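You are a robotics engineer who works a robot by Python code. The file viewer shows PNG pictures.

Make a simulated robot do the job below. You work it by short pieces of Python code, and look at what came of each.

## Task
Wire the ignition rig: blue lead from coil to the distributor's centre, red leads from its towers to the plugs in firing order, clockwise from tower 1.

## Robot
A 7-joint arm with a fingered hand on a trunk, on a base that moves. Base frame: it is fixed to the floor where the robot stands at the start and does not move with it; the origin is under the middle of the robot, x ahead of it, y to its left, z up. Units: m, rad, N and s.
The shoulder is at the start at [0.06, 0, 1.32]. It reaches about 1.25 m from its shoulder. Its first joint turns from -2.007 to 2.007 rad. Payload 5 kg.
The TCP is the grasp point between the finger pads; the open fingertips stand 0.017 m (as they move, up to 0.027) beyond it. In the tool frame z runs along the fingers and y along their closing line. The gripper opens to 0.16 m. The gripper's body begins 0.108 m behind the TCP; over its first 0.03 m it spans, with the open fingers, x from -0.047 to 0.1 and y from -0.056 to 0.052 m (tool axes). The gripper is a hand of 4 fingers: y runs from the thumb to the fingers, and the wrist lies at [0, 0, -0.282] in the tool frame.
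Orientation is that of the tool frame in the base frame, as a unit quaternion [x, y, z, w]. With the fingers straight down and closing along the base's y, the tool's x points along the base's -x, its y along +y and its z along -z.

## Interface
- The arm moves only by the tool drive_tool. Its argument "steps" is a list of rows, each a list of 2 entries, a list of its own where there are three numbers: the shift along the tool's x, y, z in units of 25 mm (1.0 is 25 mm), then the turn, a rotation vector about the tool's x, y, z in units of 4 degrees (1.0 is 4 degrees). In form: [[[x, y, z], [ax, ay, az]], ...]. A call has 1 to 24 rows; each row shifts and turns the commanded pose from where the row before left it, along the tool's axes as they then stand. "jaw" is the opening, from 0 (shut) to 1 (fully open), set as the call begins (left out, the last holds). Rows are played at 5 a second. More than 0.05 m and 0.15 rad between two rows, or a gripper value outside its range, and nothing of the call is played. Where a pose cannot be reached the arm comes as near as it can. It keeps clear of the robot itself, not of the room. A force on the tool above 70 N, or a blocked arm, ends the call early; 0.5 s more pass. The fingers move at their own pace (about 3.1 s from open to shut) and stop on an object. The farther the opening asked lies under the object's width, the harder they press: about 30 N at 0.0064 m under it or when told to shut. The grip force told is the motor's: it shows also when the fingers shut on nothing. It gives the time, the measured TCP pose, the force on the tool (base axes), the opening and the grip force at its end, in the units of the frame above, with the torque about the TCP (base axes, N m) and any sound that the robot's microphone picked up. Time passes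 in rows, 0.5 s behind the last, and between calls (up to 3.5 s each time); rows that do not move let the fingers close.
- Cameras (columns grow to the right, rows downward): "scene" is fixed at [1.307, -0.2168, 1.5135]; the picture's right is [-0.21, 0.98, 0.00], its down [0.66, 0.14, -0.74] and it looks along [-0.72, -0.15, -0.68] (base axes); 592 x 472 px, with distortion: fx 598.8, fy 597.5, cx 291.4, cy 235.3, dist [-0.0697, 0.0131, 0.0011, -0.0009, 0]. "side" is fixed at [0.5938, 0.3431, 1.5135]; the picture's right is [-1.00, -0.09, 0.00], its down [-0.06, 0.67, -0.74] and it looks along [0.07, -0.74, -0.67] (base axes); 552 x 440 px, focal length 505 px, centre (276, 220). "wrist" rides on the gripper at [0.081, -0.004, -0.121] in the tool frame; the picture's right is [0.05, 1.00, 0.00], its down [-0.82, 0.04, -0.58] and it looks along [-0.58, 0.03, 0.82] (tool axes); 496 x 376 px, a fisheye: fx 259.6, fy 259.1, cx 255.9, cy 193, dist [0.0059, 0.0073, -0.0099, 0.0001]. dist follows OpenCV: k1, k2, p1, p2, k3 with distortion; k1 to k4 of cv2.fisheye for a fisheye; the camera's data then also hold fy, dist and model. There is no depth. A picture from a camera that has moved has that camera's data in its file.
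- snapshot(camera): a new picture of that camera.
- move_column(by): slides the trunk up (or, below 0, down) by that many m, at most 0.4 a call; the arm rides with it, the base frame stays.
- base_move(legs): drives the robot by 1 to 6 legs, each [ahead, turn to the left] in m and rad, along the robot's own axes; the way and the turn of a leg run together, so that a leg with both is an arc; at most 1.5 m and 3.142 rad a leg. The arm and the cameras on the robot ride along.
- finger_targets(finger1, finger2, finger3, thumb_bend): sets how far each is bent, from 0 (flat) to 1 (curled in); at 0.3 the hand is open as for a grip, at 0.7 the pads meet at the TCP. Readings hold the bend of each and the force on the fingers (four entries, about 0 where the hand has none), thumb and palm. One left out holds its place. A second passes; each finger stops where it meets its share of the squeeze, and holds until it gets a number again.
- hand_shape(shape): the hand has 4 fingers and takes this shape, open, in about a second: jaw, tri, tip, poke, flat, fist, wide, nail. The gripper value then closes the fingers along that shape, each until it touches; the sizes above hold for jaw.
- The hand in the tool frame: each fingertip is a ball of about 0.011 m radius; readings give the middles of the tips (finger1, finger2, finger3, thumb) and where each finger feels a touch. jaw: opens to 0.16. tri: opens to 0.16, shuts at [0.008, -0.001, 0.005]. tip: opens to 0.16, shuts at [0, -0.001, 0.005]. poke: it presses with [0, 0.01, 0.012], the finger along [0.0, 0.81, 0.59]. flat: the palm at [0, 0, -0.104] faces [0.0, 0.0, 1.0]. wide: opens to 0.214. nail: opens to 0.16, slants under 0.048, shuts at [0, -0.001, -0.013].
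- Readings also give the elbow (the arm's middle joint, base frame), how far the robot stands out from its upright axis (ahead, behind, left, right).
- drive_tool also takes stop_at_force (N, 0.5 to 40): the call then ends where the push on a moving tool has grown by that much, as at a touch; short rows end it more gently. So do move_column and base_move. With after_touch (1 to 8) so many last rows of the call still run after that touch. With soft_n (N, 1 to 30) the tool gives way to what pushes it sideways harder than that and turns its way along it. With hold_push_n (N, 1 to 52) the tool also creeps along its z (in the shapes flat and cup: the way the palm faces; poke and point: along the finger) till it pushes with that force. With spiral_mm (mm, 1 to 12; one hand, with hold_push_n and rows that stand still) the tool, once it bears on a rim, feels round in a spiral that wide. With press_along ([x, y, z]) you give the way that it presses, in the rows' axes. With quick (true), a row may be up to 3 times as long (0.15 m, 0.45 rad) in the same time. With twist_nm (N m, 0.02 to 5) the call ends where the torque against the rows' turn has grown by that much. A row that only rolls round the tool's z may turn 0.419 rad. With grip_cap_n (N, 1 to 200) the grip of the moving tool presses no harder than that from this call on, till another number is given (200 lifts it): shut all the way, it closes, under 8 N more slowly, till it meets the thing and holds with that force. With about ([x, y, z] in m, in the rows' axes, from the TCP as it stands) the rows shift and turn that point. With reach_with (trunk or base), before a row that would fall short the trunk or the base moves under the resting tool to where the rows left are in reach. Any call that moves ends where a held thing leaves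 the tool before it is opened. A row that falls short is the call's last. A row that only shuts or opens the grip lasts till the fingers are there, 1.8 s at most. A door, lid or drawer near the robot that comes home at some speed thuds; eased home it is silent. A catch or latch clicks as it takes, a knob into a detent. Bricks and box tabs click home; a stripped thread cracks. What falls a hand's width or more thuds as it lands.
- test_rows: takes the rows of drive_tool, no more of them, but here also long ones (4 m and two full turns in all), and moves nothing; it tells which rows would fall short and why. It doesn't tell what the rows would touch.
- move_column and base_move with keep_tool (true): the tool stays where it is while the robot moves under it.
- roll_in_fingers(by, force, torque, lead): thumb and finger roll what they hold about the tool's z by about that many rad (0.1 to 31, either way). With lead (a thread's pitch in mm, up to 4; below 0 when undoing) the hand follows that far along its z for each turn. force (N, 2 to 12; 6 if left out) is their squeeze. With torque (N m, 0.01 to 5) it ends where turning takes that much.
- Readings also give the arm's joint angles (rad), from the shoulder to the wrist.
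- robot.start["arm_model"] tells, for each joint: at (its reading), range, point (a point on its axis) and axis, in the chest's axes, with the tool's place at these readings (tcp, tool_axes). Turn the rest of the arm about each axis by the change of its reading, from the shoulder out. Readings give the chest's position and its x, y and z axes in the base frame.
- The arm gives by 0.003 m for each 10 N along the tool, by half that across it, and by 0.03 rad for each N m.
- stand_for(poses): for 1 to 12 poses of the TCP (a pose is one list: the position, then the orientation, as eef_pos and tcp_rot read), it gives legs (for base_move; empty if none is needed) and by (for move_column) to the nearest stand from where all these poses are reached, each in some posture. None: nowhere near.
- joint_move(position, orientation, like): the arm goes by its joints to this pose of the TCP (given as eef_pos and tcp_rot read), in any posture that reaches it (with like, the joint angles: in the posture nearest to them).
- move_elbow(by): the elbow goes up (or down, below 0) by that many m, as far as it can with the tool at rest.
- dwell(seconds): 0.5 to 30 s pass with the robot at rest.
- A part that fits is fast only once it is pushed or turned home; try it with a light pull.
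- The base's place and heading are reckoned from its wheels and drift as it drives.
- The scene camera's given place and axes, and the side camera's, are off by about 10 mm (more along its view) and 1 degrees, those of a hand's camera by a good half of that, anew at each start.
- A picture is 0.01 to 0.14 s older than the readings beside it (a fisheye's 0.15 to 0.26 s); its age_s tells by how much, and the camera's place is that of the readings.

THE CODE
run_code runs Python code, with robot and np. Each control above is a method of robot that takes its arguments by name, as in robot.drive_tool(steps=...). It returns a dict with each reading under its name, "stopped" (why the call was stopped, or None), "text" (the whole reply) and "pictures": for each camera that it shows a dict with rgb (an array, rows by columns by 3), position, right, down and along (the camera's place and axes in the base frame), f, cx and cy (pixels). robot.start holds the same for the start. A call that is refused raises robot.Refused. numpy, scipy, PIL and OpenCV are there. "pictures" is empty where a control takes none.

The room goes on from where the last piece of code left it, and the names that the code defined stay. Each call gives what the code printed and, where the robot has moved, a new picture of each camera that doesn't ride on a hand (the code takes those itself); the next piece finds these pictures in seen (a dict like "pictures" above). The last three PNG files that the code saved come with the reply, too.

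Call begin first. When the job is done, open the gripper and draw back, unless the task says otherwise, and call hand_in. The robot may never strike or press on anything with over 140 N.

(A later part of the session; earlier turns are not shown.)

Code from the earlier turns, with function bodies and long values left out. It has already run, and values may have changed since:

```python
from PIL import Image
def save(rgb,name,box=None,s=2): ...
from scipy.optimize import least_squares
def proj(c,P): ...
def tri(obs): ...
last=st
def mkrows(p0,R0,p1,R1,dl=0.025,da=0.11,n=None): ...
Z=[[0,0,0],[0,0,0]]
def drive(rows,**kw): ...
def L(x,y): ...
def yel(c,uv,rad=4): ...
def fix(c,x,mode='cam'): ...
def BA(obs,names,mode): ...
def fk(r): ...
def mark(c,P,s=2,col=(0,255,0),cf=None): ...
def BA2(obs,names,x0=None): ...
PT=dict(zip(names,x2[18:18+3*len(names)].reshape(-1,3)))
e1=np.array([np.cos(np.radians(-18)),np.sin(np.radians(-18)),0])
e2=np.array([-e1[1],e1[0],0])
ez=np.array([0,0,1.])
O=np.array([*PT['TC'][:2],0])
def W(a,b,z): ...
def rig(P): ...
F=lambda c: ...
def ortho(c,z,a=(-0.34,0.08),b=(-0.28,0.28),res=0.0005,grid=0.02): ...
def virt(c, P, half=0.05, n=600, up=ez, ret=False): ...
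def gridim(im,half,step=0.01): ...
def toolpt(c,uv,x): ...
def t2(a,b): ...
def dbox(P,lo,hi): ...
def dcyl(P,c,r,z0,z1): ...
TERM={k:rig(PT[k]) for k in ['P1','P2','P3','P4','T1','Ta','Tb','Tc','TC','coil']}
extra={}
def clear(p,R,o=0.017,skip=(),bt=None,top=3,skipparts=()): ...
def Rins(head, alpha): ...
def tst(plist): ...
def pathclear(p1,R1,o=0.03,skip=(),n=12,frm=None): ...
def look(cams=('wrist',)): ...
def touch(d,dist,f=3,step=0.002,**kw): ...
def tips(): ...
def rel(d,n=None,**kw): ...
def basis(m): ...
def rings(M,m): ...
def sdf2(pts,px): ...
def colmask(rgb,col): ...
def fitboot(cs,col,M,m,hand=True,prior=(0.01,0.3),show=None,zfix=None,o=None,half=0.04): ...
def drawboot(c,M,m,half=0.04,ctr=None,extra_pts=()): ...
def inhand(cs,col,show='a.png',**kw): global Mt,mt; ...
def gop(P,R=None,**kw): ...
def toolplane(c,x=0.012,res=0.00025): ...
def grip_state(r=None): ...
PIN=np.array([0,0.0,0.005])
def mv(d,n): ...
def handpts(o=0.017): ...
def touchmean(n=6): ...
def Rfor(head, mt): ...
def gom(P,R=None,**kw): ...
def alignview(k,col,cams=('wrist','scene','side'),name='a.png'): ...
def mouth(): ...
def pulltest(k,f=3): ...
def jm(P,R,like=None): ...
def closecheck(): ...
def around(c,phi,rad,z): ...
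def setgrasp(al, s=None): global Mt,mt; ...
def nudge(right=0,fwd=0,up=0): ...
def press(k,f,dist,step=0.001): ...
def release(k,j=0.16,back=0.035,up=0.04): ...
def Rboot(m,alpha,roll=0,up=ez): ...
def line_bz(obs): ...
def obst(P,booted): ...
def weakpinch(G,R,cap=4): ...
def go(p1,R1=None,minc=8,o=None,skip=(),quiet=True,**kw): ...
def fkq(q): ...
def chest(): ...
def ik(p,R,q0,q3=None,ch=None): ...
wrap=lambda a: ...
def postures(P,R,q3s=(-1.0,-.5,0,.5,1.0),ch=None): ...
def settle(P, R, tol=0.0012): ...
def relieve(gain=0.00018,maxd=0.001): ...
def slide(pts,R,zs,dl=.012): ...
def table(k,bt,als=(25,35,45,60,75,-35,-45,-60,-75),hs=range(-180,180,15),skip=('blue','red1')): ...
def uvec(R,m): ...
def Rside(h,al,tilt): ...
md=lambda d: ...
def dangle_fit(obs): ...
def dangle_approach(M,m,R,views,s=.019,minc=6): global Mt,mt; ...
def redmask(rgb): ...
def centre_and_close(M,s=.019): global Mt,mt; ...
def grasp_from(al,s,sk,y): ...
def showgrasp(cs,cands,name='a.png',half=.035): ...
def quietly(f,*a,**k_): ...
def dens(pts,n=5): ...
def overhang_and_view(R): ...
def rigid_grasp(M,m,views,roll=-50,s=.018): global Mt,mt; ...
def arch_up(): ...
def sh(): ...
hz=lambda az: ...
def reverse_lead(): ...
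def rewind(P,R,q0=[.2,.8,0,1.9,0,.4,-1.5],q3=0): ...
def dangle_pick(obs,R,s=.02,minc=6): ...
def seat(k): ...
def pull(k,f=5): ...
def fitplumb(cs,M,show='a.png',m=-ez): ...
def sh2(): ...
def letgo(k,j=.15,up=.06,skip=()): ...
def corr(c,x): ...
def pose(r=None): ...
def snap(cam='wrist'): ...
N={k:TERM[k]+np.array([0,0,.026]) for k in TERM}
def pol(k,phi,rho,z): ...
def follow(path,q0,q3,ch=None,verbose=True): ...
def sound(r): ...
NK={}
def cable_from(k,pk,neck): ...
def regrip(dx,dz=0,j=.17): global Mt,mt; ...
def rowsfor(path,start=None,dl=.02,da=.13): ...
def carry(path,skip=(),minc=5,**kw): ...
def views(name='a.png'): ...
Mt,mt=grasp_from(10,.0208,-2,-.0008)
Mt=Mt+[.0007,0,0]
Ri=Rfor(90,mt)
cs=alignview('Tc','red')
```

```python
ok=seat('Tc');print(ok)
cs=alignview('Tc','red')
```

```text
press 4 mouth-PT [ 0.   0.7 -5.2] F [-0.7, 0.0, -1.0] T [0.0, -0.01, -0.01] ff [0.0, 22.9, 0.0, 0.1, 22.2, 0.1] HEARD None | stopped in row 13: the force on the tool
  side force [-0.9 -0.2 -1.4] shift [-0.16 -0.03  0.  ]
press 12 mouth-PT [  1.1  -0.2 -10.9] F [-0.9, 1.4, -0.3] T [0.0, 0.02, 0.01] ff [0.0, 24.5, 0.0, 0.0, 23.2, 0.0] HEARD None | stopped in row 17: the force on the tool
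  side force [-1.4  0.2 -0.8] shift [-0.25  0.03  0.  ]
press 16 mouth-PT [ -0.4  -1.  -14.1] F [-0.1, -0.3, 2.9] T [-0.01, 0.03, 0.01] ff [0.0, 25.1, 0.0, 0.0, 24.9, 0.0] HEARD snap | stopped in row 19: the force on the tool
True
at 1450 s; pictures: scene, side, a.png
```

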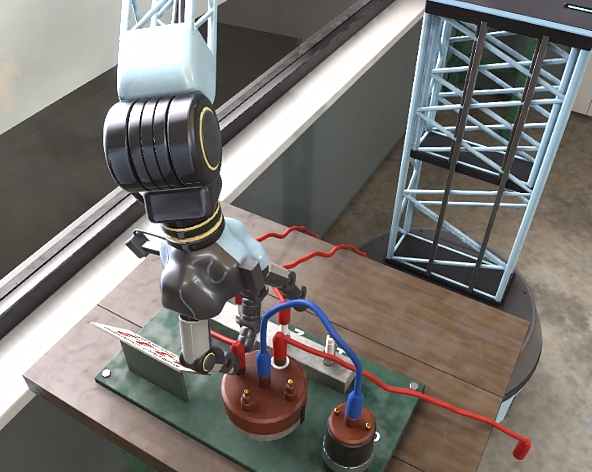

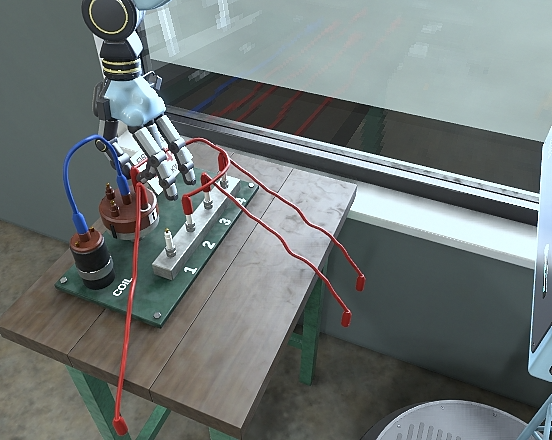

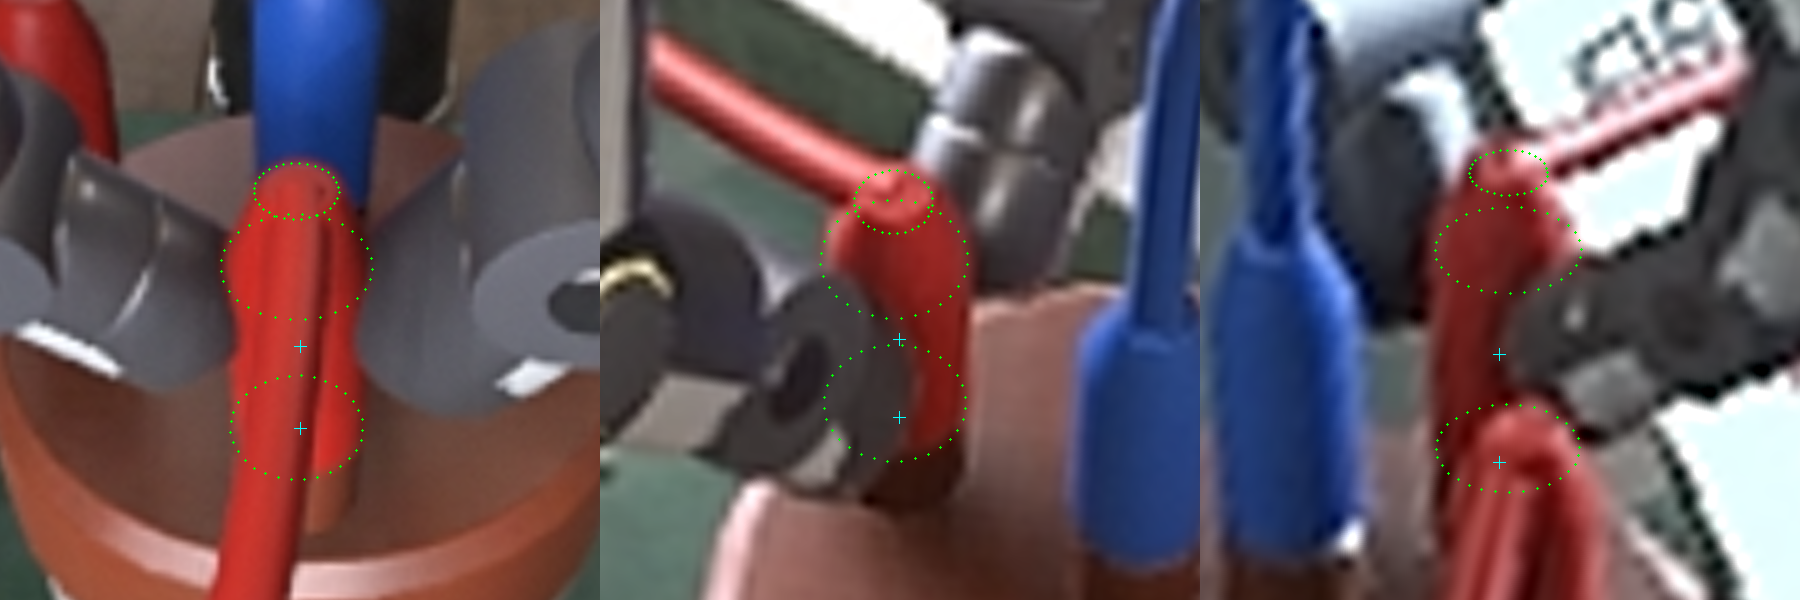

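```python
pull('Tc')
letgo('Tc',j=.15,up=.06,skip=('red2',))
gop(W(-.03,-.09,1.08),Rins(75,12),skip=('red2',))
cs=views();save(cs[1]['rgb'],'b.png');save(cs[2]['rgb'],'c.png')
```

```text
pull from Fz 3.41 : rose 1.8 stopped [-1.8, -0.3, -1.3] None
reseat [  0.7  -0.6 -12.5] None
  t 1457.7 op 0.0251 F 0.1 [0.1, 0.0, 0.1, 0.1, 0.1, 0.0] tips [[30.4, 122.1, -12.2], [0.4, 21.4, 5.7], [-30.4, 122.6, -13.4], [0.2, -24.3, 4.0]] touch [] 
at [-0.0015 -0.0362  0.9962] err 1.2mm 0.1deg clr (14.6, 'i3', 'P2') F [-0.1, -0.6, 0.1] q [0.73, 1.18, 0.976, 1.513, -0.876, 1.002, -2.719] elb [-0.36 -0.26  1.49]  
at [-0.0279 -0.09    1.0803] err 2.1mm 0.3deg clr (21.1, 'ttip', 'Tc') F [-1.2, -0.8, -0.7] q [0.892, 1.026, 1.026, 1.644, -0.791, 0.942, -2.539] elb [-0.43 -0.29  1.56]
at 1462 s; pictures: scene, side, a.png, b.png, c.png
```

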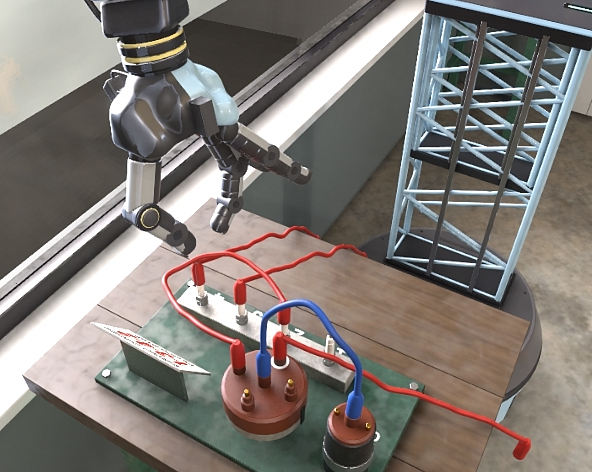

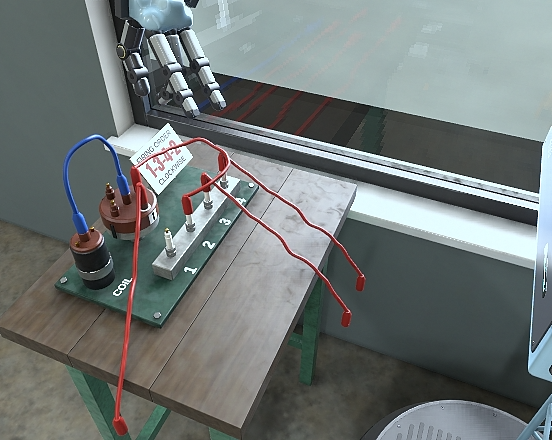

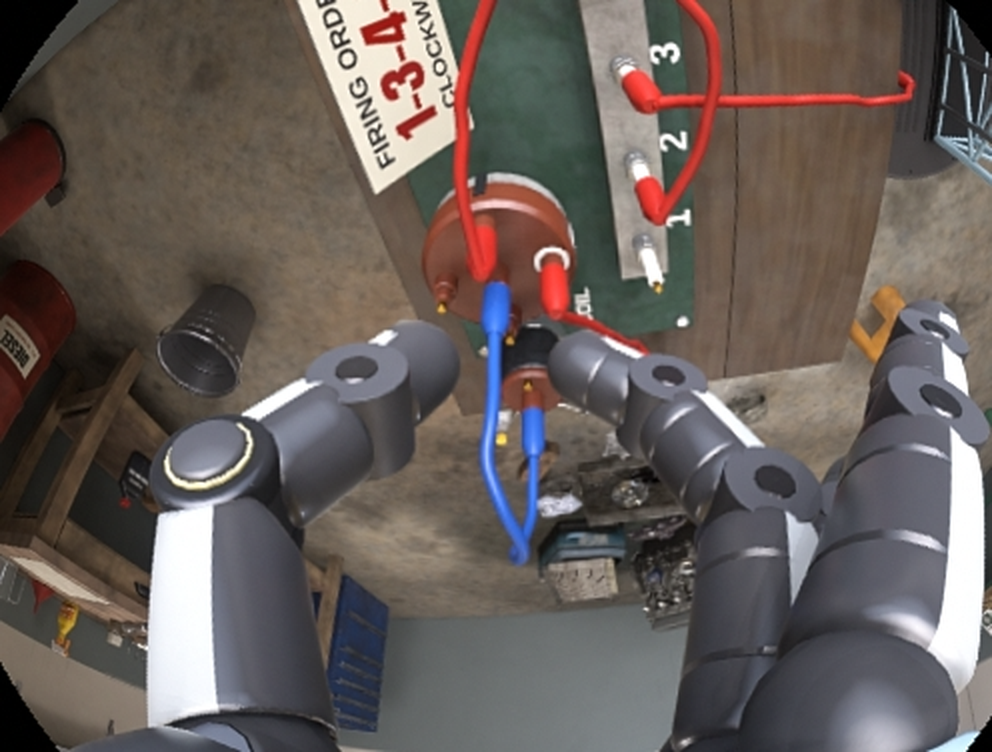

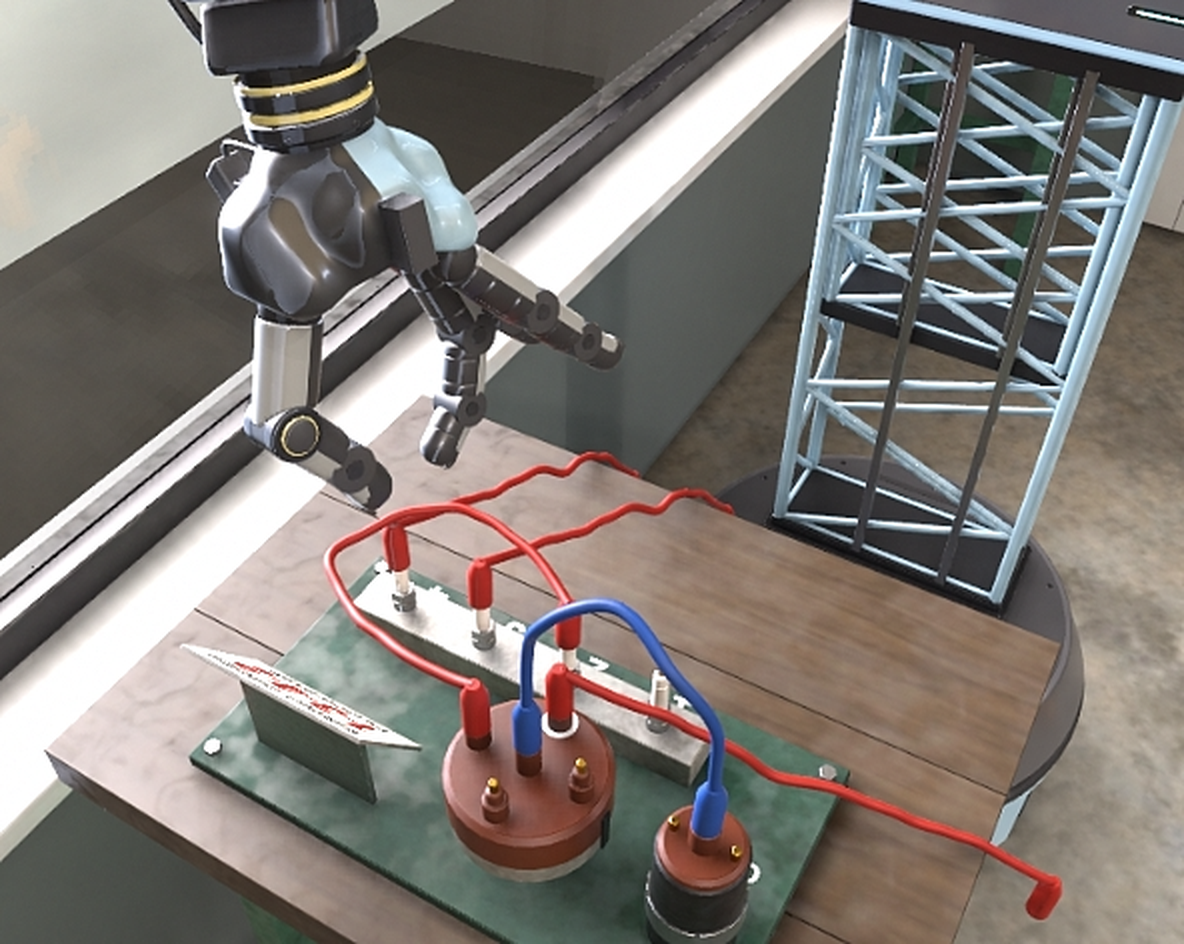

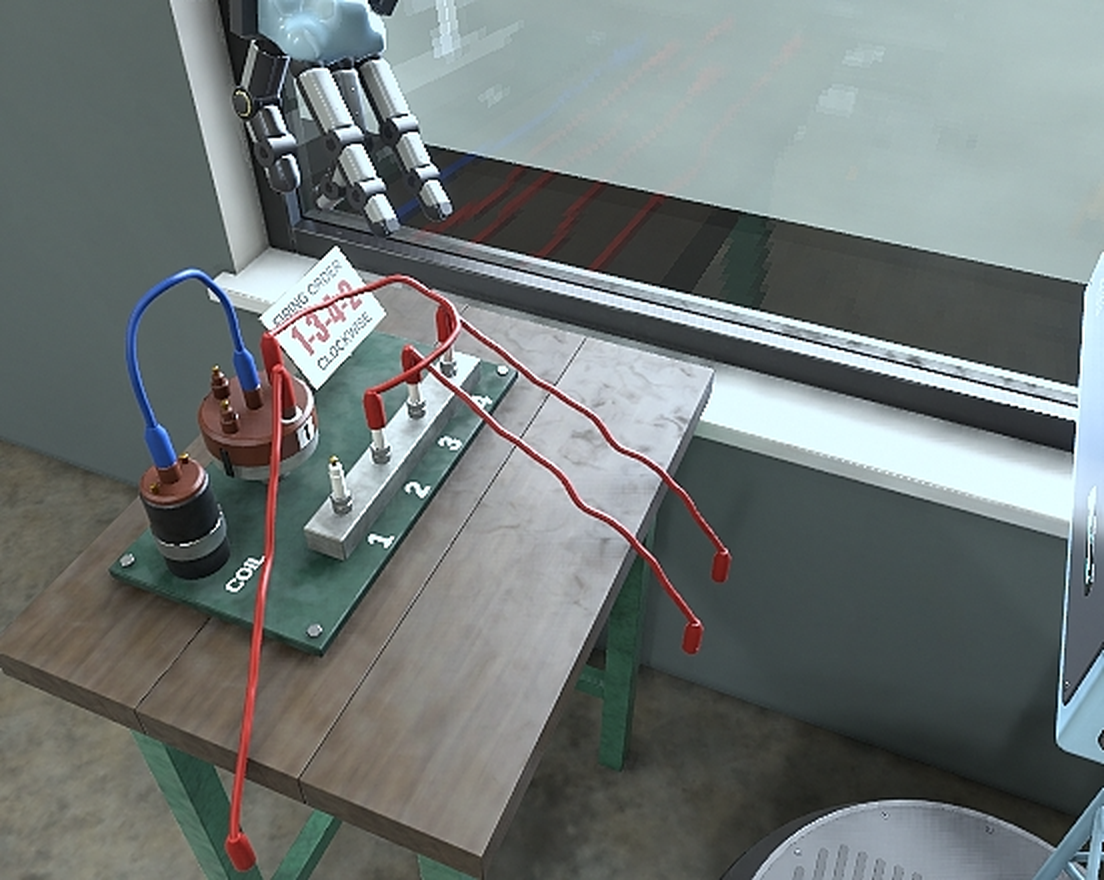

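```python
from scipy.interpolate import CubicSpline
def fitcable(p0,p1,init,obs,n=40,Ltot=.378):
    init=np.array(init,float);m=len(init)
    def curve(x):
        pts=np.vstack([p0,x.reshape(-1,3),p1]);return CubicSpline(np.linspace(0,1,m+2),pts,bc_type='natural')(np.linspace(0,1,n))
    def pd(P,poly):
        a,b=poly[:-1],poly[1:];d=b-a;t=np.clip(((P[:,None]-a)*d).sum(2)/(d*d).sum(1),0,1);return np.linalg.norm(P[:,None]-(a+t[...,None]*d),axis=2).min(1)
    def res(x):
        C=curve(x);Wd=O+C[:,:1]*e1+C[:,1:2]*e2+C[:,2:]*ez;r=[]
        for c,poly in obs:
            r.append(pd(np.array([L(*u) if c['name']=='wrist' else (u[0]/2-.25,u[1]/2-.25) for u in poly]),proj(F(c),Wd)))
        sl=np.linalg.norm(np.diff(C,axis=0),axis=1);r.append((sl-Ltot/(n-1))*600);r.append(np.diff(C,3,axis=0).ravel()*500)
        return np.concatenate(r)
    s=least_squares(res,init.ravel(),x_scale=.01,loss='soft_l1');return curve(s.x)
sc=[(430,668),(390,640),(355,610),(335,580),(332,555),(360,535),(400,515),(445,508),(480,513),(520,540),(550,575)]
sd=[(300,315),(340,297),(375,283),(400,278),(430,288),(452,308),(457,330),(445,352),(420,370),(395,385)]
C=fitcable(N['Tc'],N['P2'],[(.005,-.1,.96),(-.02,-.15,.965),(-.075,-.17,.96),(-.125,-.14,.95),(-.13,-.085,.935)],[(cs[1],sc),(cs[2],sd),(cs[0],[(462,200),(463,110),(485,10),(700,20),(712,100),(690,180)])])
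print(C[::4].round(3));extra['red2']=(C,.004)
for al in(5,10,15,20):
    for h in(165,175,185,195):
        R=Rins(h,al);G=PT['Tb']+(.021-.0135)*ez
        print(al,h,clear(G-R@PIN,R,.017,skip=('Tb',),top=5))
```

```text
[[-0.    -0.036  0.954]
 [-0.003 -0.074  0.949]
 [-0.011 -0.113  0.946]
 [-0.025 -0.151  0.943]
 [-0.048 -0.181  0.937]
 [-0.081 -0.189  0.931]
 [-0.117 -0.17   0.93 ]
 [-0.138 -0.134  0.929]
 [-0.138 -0.095  0.926]
 [-0.122 -0.059  0.925]]
5 165 [(-2.3, 'i3', 'red2'), (-1.9, 'i1', 'sign'), (-1.9, 'palm', 'blue'), (9.3, 'f', 'Tc'), (12.4, 'f', 'red2')]
5 175 [(-8.7, 'i3', 'red2'), (-6.3, 'palm', 'blue'), (0.7, 'i1', 'sign'), (15.3, 'f', 'Tc'), (18.7, 'f', 'red2')]
5 185 [(-12.0, 'palm', 'blue'), (7.7, 'i3', 'red2'), (14.8, 'i1', 'sign'), (18.6, 'ttip', 'TC'), (20.3, 'f', 'Tc')]
5 195 [(-15.8, 'palm', 'blue'), (8.0, 'i3', 'sign'), (15.3, 'ttip', 'TC'), (17.1, 't', 'TC'), (18.7, 't', 'blue')]
10 165 [(-3.3, 'i1', 'sign'), (-3.2, 'i3', 'red2'), (8.9, 'palm', 'blue'), (10.7, 'f', 'Tc'), (14.0, 'f', 'red2')]
10 175 [(-7.6, 'i3', 'red2'), (-1.3, 'i1', 'sign'), (5.3, 'palm', 'blue'), (16.3, 'f', 'Tc'), (19.3, 'ftip', 'Tc')]
10 185 [(-0.5, 'palm', 'blue'), (7.3, 'i3', 'red2'), (13.7, 'i1', 'sign'), (18.7, 'ttip', 'TC'), (20.3, 'nail', 'dist')]
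10 195 [(-5.8, 'palm', 'blue'), (9.4, 'i3', 'sign'), (15.4, 'ttip', 'TC'), (18.0, 't', 'TC'), (19.0, 'nail', 'TC')]
15 165 [(-4.5, 'i1', 'sign'), (-3.7, 'i3', 'red2'), (12.1, 'f', 'Tc'), (15.6, 'f', 'red2'), (16.7, 'ftip', 'TC')]
15 175 [(-8.7, 'i3', 'red2'), (-3.2, 'i1', 'sign'), (16.9, 'palm', 'blue'), (17.1, 'f', 'Tc'), (19.3, 'ftip', 'Tc')]
15 185 [(7.5, 'i3', 'red2'), (11.1, 'palm', 'blue'), (12.7, 'i1', 'sign'), (18.8, 'ttip', 'TC'), (20.0, 'nail', 'dist')]
15 195 [(5.3, 'palm', 'blue'), (10.9, 'i3', 'sign'), (15.5, 'ttip', 'TC'), (18.2, 'nail', 'TC'), (18.9, 't', 'TC')]
20 165 [(-5.4, 'i1', 'sign'), (-4.1, 'i3', 'red2'), (13.2, 'f', 'Tc'), (16.1, 'nail', 'TC'), (16.6, 'ftip', 'TC')]
20 175 [(-8.6, 'i3', 'red2'), (-4.7, 'i1', 'sign'), (17.8, 'f', 'Tc'), (19.2, 'ftip', 'Tc'), (19.7, 'ftip', 'TC')]
20 185 [(8.1, 'i3', 'red2'), (11.8, 'i1', 'sign'), (18.9, 'ttip', 'TC'), (19.7, 'nail', 'dist'), (21.7, 'nail', 'Ta')]
20 195 [(12.3, 'i3', 'sign'), (15.6, 'ttip', 'TC'), (16.6, 'palm', 'blue'), (17.5, 'nail', 'TC'), (19.7, 'nail', 'dist')]
at 1462 s; pictures: none, as the robot has not moved
```

```python
drive([Z]*2,jaw=.2)
G=W(*NK['red4'])-.018*ez
ex4=extra['red4'];extra['red4']=(ex4[0][:-9],.004)
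for al in(0,4,8):
    for h in(135,150,165,180,195,210):
        print(al,h,clear(G-Rins(h,al)@PIN,Rins(h,al),.032))
extra['red4']=ex4
gop(W(-.16,-.10,1.09),Rins(0,10))
gop(W(-.26,-.12,1.03),Rins(-80,10))
gop(W(-.40,-.15,.87),Rins(-110,15));wa,=look()
gop(W(-.44,-.16,.83),Rins(-180,12));wb,=look()
Image.fromarray(np.hstack([wa['rgb'],wb['rgb']])).resize((1984,752),Image.LANCZOS).save('a.png')
print([ (proj(F(c),W(*NK['red4']))*2+.5).round() for c in (wa,wb)])
```

```text
0 135 [(12.1, 'cam', 'table'), (14.0, 'palm', 'red4'), (16.5, 't', 'table')]
0 150 [(9.0, 'cam', 'table'), (18.5, 'cam', 'red4'), (18.5, 'palm', 'red4')]
0 165 [(0.2, 'cam', 'red4'), (9.0, 'cam', 'table'), (24.9, 'palm', 'red4')]
0 180 [(-4.2, 'cam', 'red4'), (9.0, 'cam', 'table'), (24.0, 'palm', 'red4')]
0 195 [(9.0, 'cam', 'table'), (11.3, 'cam', 'red4'), (12.0, 'i1', 'table')]
0 210 [(-4.5, 'i1', 'table'), (9.3, 'i1', 'red4'), (9.4, 'cam', 'table')]
4 135 [(3.9, 'cam', 'table'), (7.7, 'palm', 'red4'), (13.8, 't', 'table')]
4 150 [(2.7, 'cam', 'table'), (10.4, 'palm', 'red4'), (16.4, 'palm', 'table')]
4 165 [(-3.4, 'cam', 'red4'), (2.7, 'cam', 'table'), (17.6, 'palm', 'red4')]
4 180 [(-10.1, 'cam', 'red4'), (2.7, 'cam', 'table'), (16.3, 'palm', 'red4')]
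4 195 [(2.7, 'cam', 'table'), (9.2, 'i1', 'table'), (9.4, 'cam', 'red4')]
4 210 [(-7.8, 'i1', 'table'), (2.7, 'cam', 'table'), (3.2, 'i1', 'red4')]
8 135 [(-4.0, 'cam', 'table'), (1.8, 'palm', 'red4'), (9.4, 'palm', 'table')]
8 150 [(-4.1, 'cam', 'table'), (2.0, 'palm', 'red4'), (9.1, 'palm', 'table')]
8 165 [(-4.6, 'cam', 'red4'), (-4.1, 'cam', 'table'), (10.1, 'palm', 'red4')]
8 180 [(-15.9, 'cam', 'red4'), (-4.1, 'cam', 'table'), (7.9, 'palm', 'red4')]
8 195 [(-4.1, 'cam', 'table'), (5.5, 'i1', 'table'), (7.1, 'palm', 'red4')]
8 210 [(-10.5, 'i1', 'table'), (-4.2, 'i1', 'red4'), (-4.1, 'cam', 'table')]
at [-0.1619 -0.1005  1.0913] err 2.3mm 0.4deg clr (90.1, 'nail', 'blue') F [-0.4, -0.3, -0.2] q [0.738, 0.553, 0.607, 2.122, -0.649, 0.457, -1.23] elb [-0.51 -0.15  1.72]  
at [-0.2612 -0.1182  1.0286] err 2.6mm 0.5deg clr (92.8, 'i1', 'red2') F [-0.1, 0.4, 1.0] q [0.18, 0.522, -0.031, 2.283, -0.489, 0.304, 0.087] elb [-0.46 -0.02  1.73]  
at [-0.3993 -0.1533  0.871 ] err 3.5mm 0.5deg clr (21.7, 'i1', 'red4') F [0.1, 0.2, 0.0] q [-0.084, 0.927, -0.375, 2.423, -0.297, -0.124, 0.482] elb [-0.31  0.05  1.59]  
at [-0.439  -0.1586  0.8305] err 1.8mm 0.3deg clr (18.4, 'i1', 'red4') F [-0.1, 0.3, 0.3] q [0.37, 0.963, -0.11, 2.34, 0.187, 0.031, 0.941] elb [-0.34 -0.14  1.57]  
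[array([[470., 169.]]), array([[521., 166.]])]
at 1475 s; pictures: scene, side, a.png
```

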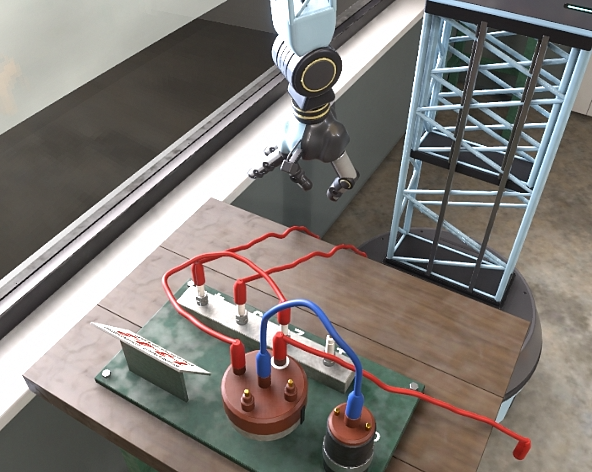

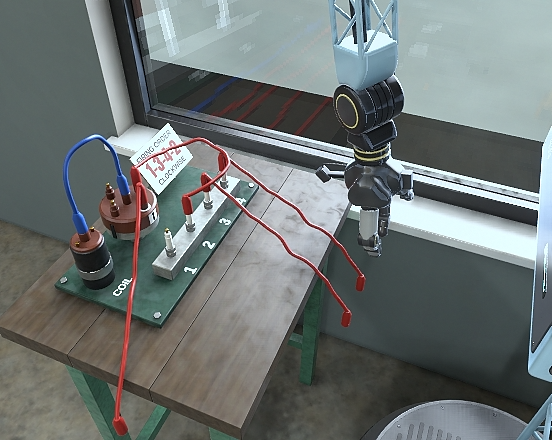

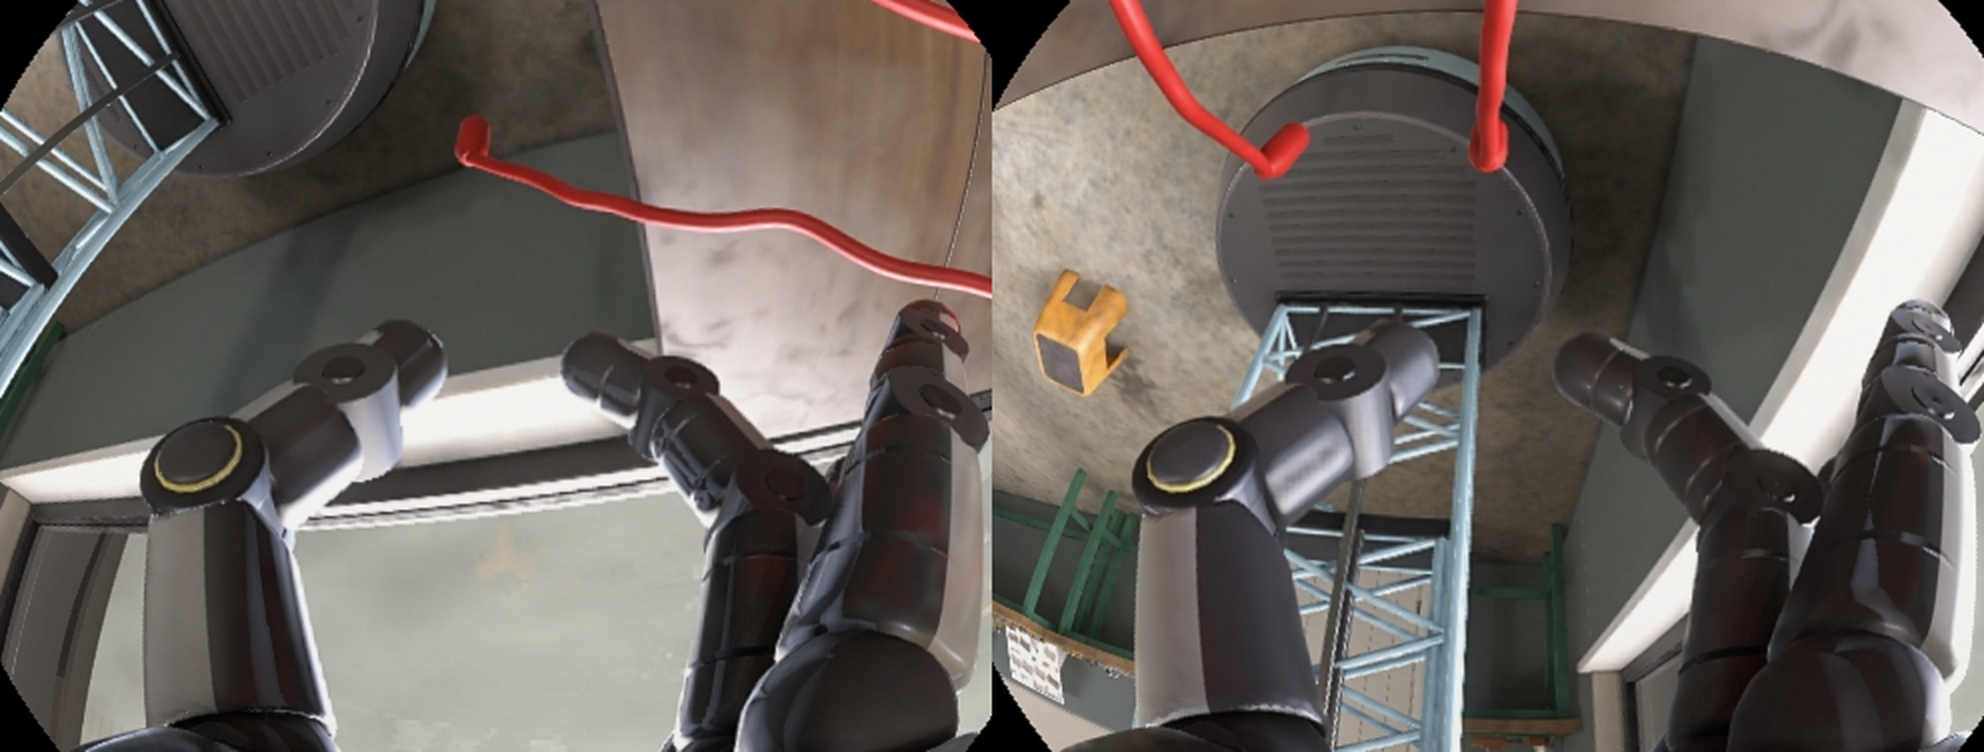

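```python
o4=[(wa,(466,159)),(wb,(1489,160))]
P,e=tri([(F(c),L(*uv)) for c,uv in o4]);NK['red4']=rig(P);print(rig(P),e)
M4=fitplumb([wa,wb],P-.039*ez,show='b.png');print(rig(M4))
cable_from('red4','P4',NK['red4']);ex4=extra['red4'];extra['red4']=(ex4[0][:-9],.004)
G=M4+.021*ez
for al in(0,3,6):
    for h in(120,130,140,150,195):
        print(al,h,clear(G-Rins(h,al)@PIN,Rins(h,al),.032))
```

```text
[-0.4231 -0.1525  0.7234] [1.7, 2.0]
[-0.4217 -0.1515  0.6872]
0 120 [(1.8, 't', 'table'), (11.4, 't', 'red4'), (17.2, 'palm', 'red4')]
0 130 [(7.9, 't', 'table'), (16.9, 't', 'red4'), (17.0, 'palm', 'red4')]
0 140 [(15.5, 't', 'table'), (18.4, 'cam', 'table'), (19.0, 'palm', 'red4')]
0 150 [(18.2, 'cam', 'table'), (18.6, 't', 'red3'), (19.0, 'cam', 'red4')]
0 195 [(5.6, 'i1', 'table'), (18.2, 'cam', 'table'), (18.6, 'cam', 'red4')]
3 120 [(0.4, 't', 'table'), (7.5, 't', 'red4'), (14.4, 'palm', 'red4')]
3 130 [(6.0, 't', 'table'), (12.6, 'palm', 'red4'), (14.9, 'cam', 'table')]
3 140 [(13.2, 't', 'table'), (13.5, 'palm', 'red4'), (13.6, 'cam', 'table')]
3 150 [(13.6, 'cam', 'table'), (16.7, 'palm', 'red4'), (18.0, 'cam', 'red4')]
3 195 [(3.5, 'i1', 'table'), (13.6, 'cam', 'table'), (16.0, 'i1', 'red4')]
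6 120 [(-1.1, 't', 'table'), (3.2, 't', 'red4'), (12.4, 'palm', 'red4')]
6 130 [(4.2, 't', 'table'), (8.8, 'palm', 'red4'), (9.1, 'cam', 'table')]
6 140 [(8.2, 'palm', 'red4'), (8.6, 'cam', 'table'), (11.0, 't', 'table')]
6 150 [(8.6, 'cam', 'table'), (10.8, 'palm', 'red4'), (17.4, 'cam', 'red4')]
6 195 [(1.2, 'i1', 'table'), (8.6, 'cam', 'table'), (10.9, 'i1', 'red4')]
at 1475 s; pictures: b.png
```

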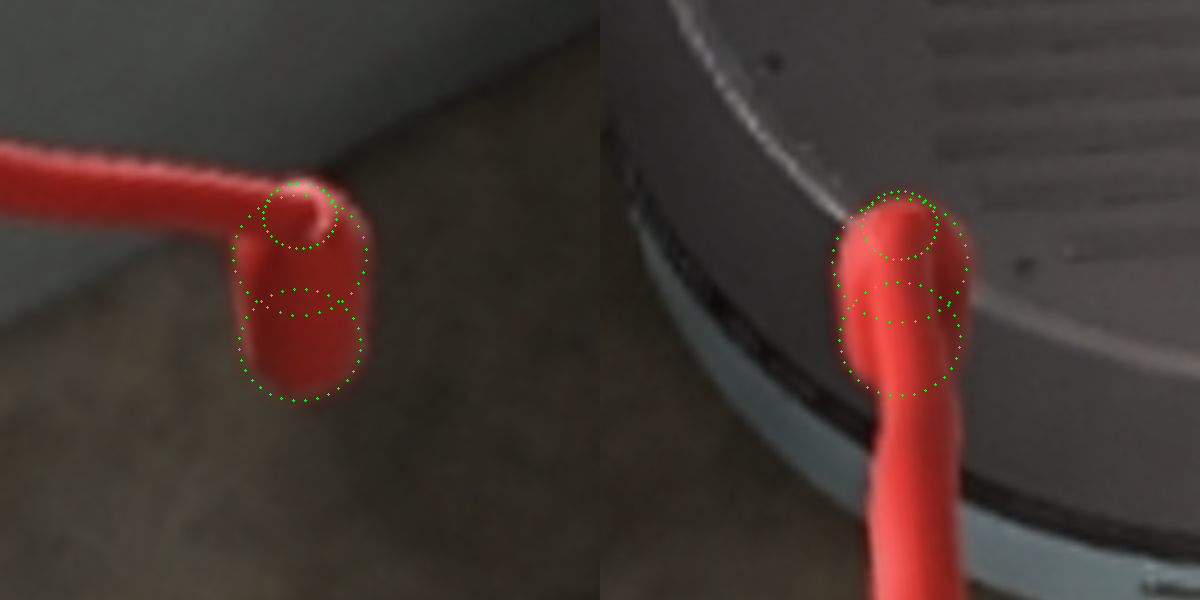

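```python
def centre_and_close(M,s=.019,bias=0):
    global Mt,mt
    p,Rr=pose();g=Rr.T@(M+s*ez-p);d=g-np.array([XB,-.0008,.005])
    if np.linalg.norm(d)>.0006: drive(mkrows(p,Rr,p+Rr@d*.9,Rr,n=2))
    p,Rr=pose();Mt=Rr.T@(M-p);mt=Rr.T@(-ez)
    off=closecheck();return off
XB=.001
R=Rins(146,6)
gop(W(-.425,-.152,.83),R)
M,off=dangle_pick(o4,R,s=.02,minc=3)
```

```text
at [-0.427  -0.1529  0.8295] err 2.2mm 0.4deg clr (46.0, 'nail', 'red4') F [-0.1, 0.1, 0.2] q [0.569, 0.953, 0.047, 2.375, 0.44, -0.093, 1.183] elb [-0.37 -0.21  1.57]  
neck [-0.4231 -0.1525  0.7234] [1.7, 2.0]
mouth [-0.4217 -0.1515  0.6872]
at [-0.4209 -0.149   0.7577] err 2.7mm 0.4deg clr (10.8, 'ttip', 'red4') F [0.8, -0.3, 0.4] q [0.595, 1.124, 0.077, 2.272, 0.438, -0.157, 1.18] elb [-0.35 -0.23  1.5 ]  
at [-0.4219 -0.153   0.7266] err 1.6mm 0.5deg clr (10.9, 'ttip', 'red4') F [0.9, -0.4, -0.4] q [0.621, 1.199, 0.087, 2.229, 0.4, -0.199, 1.196] elb [-0.34 -0.25  1.46]  
at [-0.4211 -0.1505  0.7078] err 1.1mm 0.4deg clr (8.0, 'cam', 'table') F [0.4, 0.2, 0.2] q [0.606, 1.241, 0.082, 2.197, 0.403, -0.206, 1.194] elb [-0.34 -0.25  1.44]  
  settle err [-1.2 -0.4  0.3]
mouth [-0.4219 -0.1514  0.6878]
boot grip pt in tool [ 0.5 -1.2  4.3]
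  t 1486.4 op 0.0153 F 6.1 [0.0, 4.6, 0.1, 0.1, 4.6, 0.1] tips [[29.9, 105.2, 0.6], [-0.5, 16.2, 6.0], [-30.0, 101.8, 1.6], [0.2, -21.0, 4.1]] touch [None, [-0.8, 7.7, 6.4], None, [1.7, -8.5, 3.9]] 
touch mean [[-1.2, 8.3, 5.9], [2.0, -9.0, 4.2]] sd 0.34 op 0.0148 ff [0.0, 4.5, 0.0, 0.0, 4.4, 0.0]
boot offset outward (mm) ~ -0.8
at 1490 s; pictures: scene, side, a.png, b.png
```

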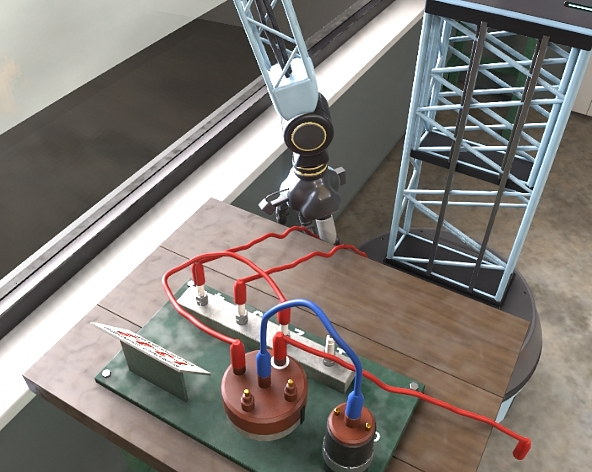

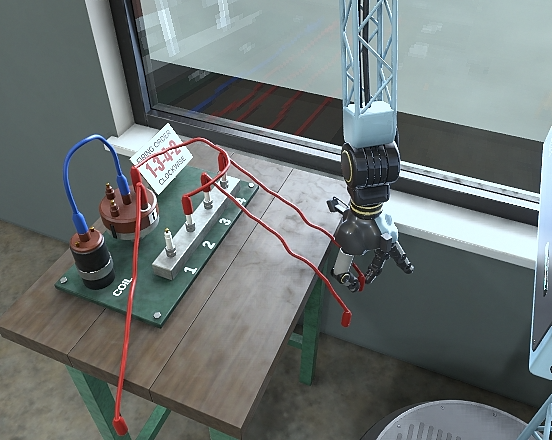

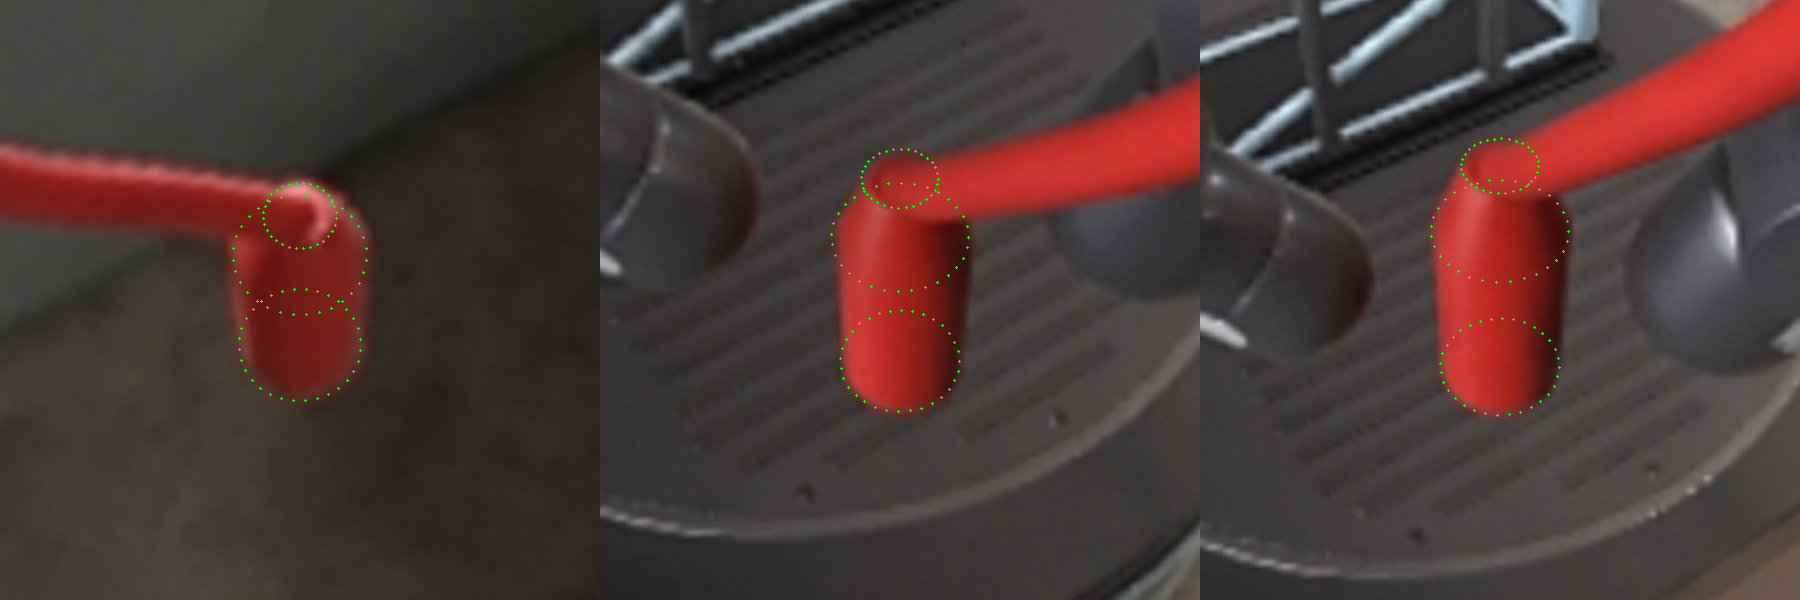

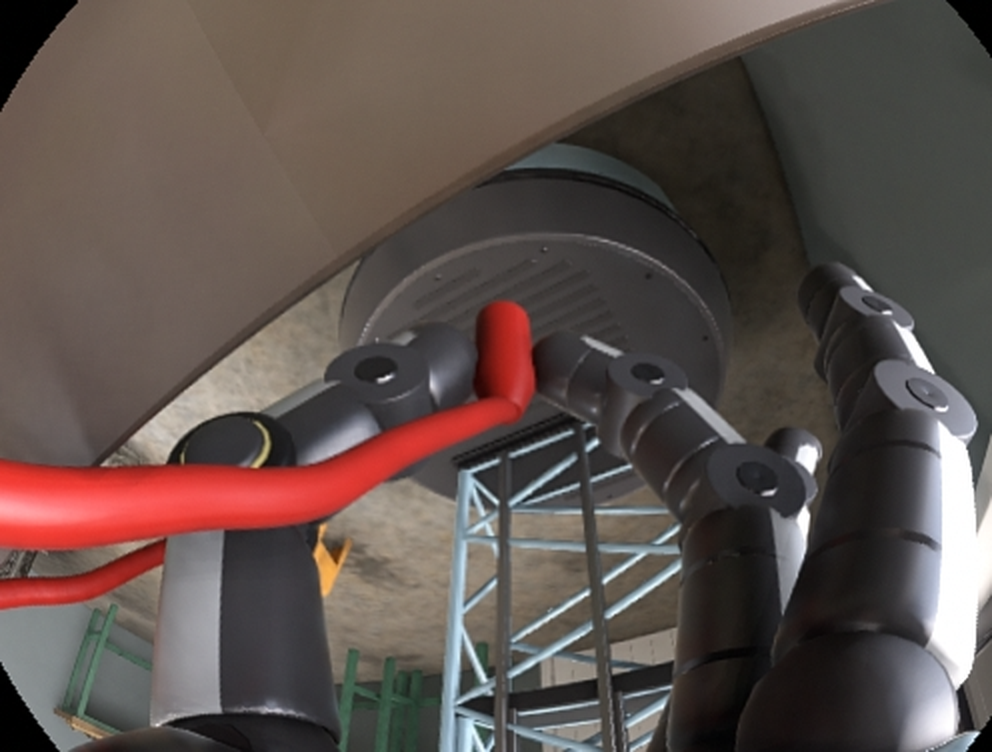

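```python
path4=[(pol('P4',176,.32,.82),150,10),(pol('P4',178,.32,.92),175,18),(pol('P4',185,.28,1.07),188,28),(pol('P4',215,.22,1.16),225,32),(pol('P4',260,.17,1.19),280,32),(pol('P4',310,.20,1.15),340,30),(pol('P4',345,.235,1.11),390,25),(pol('P4',372,.235,1.06),440,18),(pol('P4',395,.245,1.03),495,12),(W(.055,-.01,1.01),535,10),(PT['Tb']+.008*ez,547,7)]
rows=rowsfor(path4,dl=.5,da=.7);print(len(rows))
t=robot.test_rows(steps=rows);print(t['text'].split('fingertips')[0])
for q3 in(-.5,0,.5):
    print(q3);follow(path4,last['joint angles'],q3)
```

```text
16
would fall short: row 13, 14, 15, 16 (row 13: joint 7 at its end (1 is at the shoulder); short by 0.014 m and 0.14 rad; another posture of the arm reaches the last pose; with reach_with the robot looks for a place from which the rows are in reach)

-0.5
0 [-0.42 -0.15  0.82] 150 [ 0.02  1.09 -0.5   2.31 -1.53 -0.48  3.27] [-0.28 -0.    1.52]
1 [-0.43 -0.16  0.92] 175 [ 0.    0.86 -0.5   2.32 -2.45 -0.44  3.71] [-0.33  0.01  1.62]
2 [-0.38 -0.2   1.07] 188 [-0.02  0.61 -0.5   2.16 -3.13 -0.84  4.1 ] [-0.42  0.01  1.71]
3 [-0.29 -0.3   1.16] 225 [-0.02  0.56 -0.5   1.96 -3.48 -0.9   3.73] [-0.44  0.01  1.73]
4 [-0.13 -0.34  1.19] 280 [-0.03  0.54 -0.5   1.91 -3.62 -0.49  2.99] [-0.45  0.02  1.73]
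5 [ 0.02 -0.33  1.15] 340 [ 0.1   0.72 -0.5   1.69 -2.16 -0.42  0.67] [-0.39 -0.03  1.68]
6 [ 0.12 -0.24  1.11] 390 [ 0.13  0.96 -0.5   1.28 -2.14 -0.93  0.06] [-0.31 -0.05  1.58]
7 [ 0.12 -0.13  1.06] 440 [ 0.05  1.12 -0.5   1.02 -2.32 -1.23 -0.47] [-0.27 -0.02  1.51]
8 [ 0.1  -0.03  1.03] 495 [-0.11  1.15 -0.5   1.02 -2.54 -1.28 -1.19] [-0.27  0.06  1.49]
9 [ 0.06 -0.01  1.01] 535 [-0.21  1.1  -0.5   1.19 -2.65 -1.15 -1.81] [-0.28  0.1   1.52]
10 [ 0.04 -0.    0.94] 547 [-0.26  1.14 -0.5   1.31 -2.6  -0.96 -2.05] [-0.28  0.13  1.5 ]
0
0 [-0.42 -0.15  0.82] 150 [0.52 0.98 0.   2.31 0.03 0.02 1.54] [-0.36 -0.19  1.56]
1 [-0.43 -0.16  0.92] 175 [ 0.46  0.77  0.    2.31 -0.32  0.37  1.52] [-0.4  -0.14  1.65]
2 [-0.38 -0.2   1.07] 188 [ 0.4   0.55  0.    2.16 -0.32  0.88  1.29] [-0.46 -0.09  1.72]
3 [-0.29 -0.3   1.16] 225 [ 0.38  0.51  0.    1.96 -0.61  1.01  0.83] [-0.48 -0.08  1.74]
4 [-0.13 -0.34  1.19] 280 [ 0.37  0.49  0.    1.91 -0.88  0.63  0.16] [-0.48 -0.07  1.74]
5 [ 0.02 -0.33  1.15] 340 [ 0.46  0.66  0.    1.69  0.2   0.27 -1.85] [-0.43 -0.12  1.69]
6 [ 0.12 -0.24  1.11] 390 [ 0.41  0.9   0.    1.28  0.52  0.76 -2.84] [-0.35 -0.14  1.6 ]
7 [ 0.12 -0.13  1.06] 440 [ 0.28  1.07  0.    1.02  0.35  1.11 -3.41] [-0.3  -0.1   1.52]
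8 [ 0.1  -0.03  1.03] 495 [ 0.12  1.1   0.    1.01  0.14  1.2  -4.11] [-0.28 -0.03  1.51]
9 [ 0.06 -0.01  1.01] 535 [ 0.05  1.04  0.    1.19  0.01  1.09 -4.68] [-0.29  0.01  1.54]
10 [ 0.04 -0.    0.94] 547 [ 0.03  1.07  0.    1.31 -0.02  0.88 -4.85] [-0.28  0.01  1.52]
0.5
0 [-0.42 -0.15  0.82] 150 [ 1.02  1.09  0.5   2.31  1.53 -0.48 -0.13] [-0.48 -0.35  1.52]
1 [-0.43 -0.16  0.92] 175 [ 0.92  0.86  0.5   2.32  2.13 -0.6  -1.  ] [-0.48 -0.28  1.62]
2 [-0.38 -0.2   1.07] 188 [ 0.82  0.61  0.5   2.16  2.54 -0.99 -1.57] [-0.51 -0.19  1.71]
3 [-0.29 -0.3   1.16] 225 [ 0.77  0.56  0.5   1.96  2.3  -1.16 -2.12] [-0.51 -0.17  1.73]
4 [-0.13 -0.34  1.19] 280 [ 0.76  0.54  0.5   1.91  1.99 -0.81 -2.81] [-0.51 -0.16  1.73]
5 [ 0.02 -0.33  1.15] 340 [ 0.81  0.72  0.5   1.69  2.37 -0.35 -4.2 ] [-0.48 -0.22  1.68]
6 [ 0.12 -0.24  1.11] 390 [ 0.69  0.96  0.5   1.28  3.06 -0.7  -5.62] [-0.39 -0.23  1.58]
7 [ 0.12 -0.13  1.06] 440 [ 0.5   1.12  0.5   1.02  2.99 -1.09 -6.3 ] [-0.32 -0.18  1.51]
8 [ 0.1  -0.03  1.03] 495 [ 0.34  1.15  0.5   1.02  2.8  -1.22 -7.01] [-0.29 -0.11  1.49]
9 [ 0.06 -0.01  1.01] 535 [ 0.31  1.1   0.5   1.19  2.67 -1.15 -7.55] [-0.29 -0.09  1.52]
10 [ 0.04 -0.    0.94] 547 [ 0.32  1.14  0.5   1.31  2.56 -0.97 -7.65] [-0.29 -0.1   1.5 ]
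at 1490 s; pictures: scene, side
```

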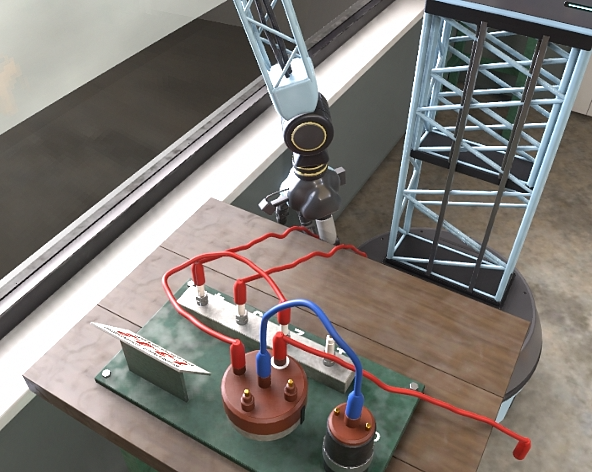

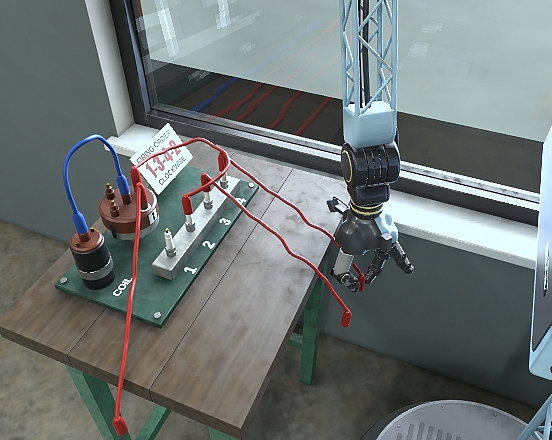

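```python
drive([Z]*3,jaw=0,grip_cap_n=25);grip_state()
carry(path4[:3],skip=('red4',))
cs=views()
```

```text
t 1490.9 op 0.0141 F 25.1 [0.1, 20.7, 0.0, 0.0, 20.6, 0.1] tips [[29.3, 95.3, 3.8], [-1.0, 15.7, 5.5], [-29.9, 105.2, 1.2], [-0.6, -18.6, 2.8]] touch [None, [-1.5, 8.0, 5.3], None, [0.5, -7.9, 3.0]] 
at [-0.4243 -0.1528  0.8206] err 1.2mm 0.2deg clr (9.1, 'cam', 'table') F [-0.8, -0.3, -1.0] q [0.504, 0.983, -0.01, 2.311, 0.424, 0.026, 1.157] elb [-0.35 -0.19  1.56]  
    op 0.0141 [0.0, 20.6, 0.1, 0.0, 20.6, 0.0] [None, [-0.0008, 0.008, 0.0048], None, [0.0013, -0.0074, 0.0029]]
at [-0.4254 -0.162   0.9194] err 1.2mm 0.2deg clr (53.5, 't', 'table') F [-0.6, -0.3, -0.6] q [0.255, 0.784, -0.22, 2.316, 0.155, 0.356, 1.068] elb [-0.37 -0.08  1.65]  
    op 0.0141 [0.0, 20.6, 0.1, 0.0, 20.6, 0.1] [None, [-0.0012, 0.0087, 0.0062], None, [0.0006, -0.0079, 0.0028]]
at [-0.384  -0.2003  1.0711] err 2.0mm 0.7deg clr (112.6, 'i1', 'table') F [-0.1, -0.2, 0.0] q [0.073, 0.583, -0.391, 2.161, -0.068, 0.843, 1.047] elb [-0.43 -0.01  1.72]  
    op 0.0141 [0.1, 20.5, 0.0, 0.0, 20.6, 0.1] [None, [-0.0005, 0.0077, 0.0055], None, [0.0007, -0.0081, 0.0036]]
at 1497 s; pictures: scene, side, a.png
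```

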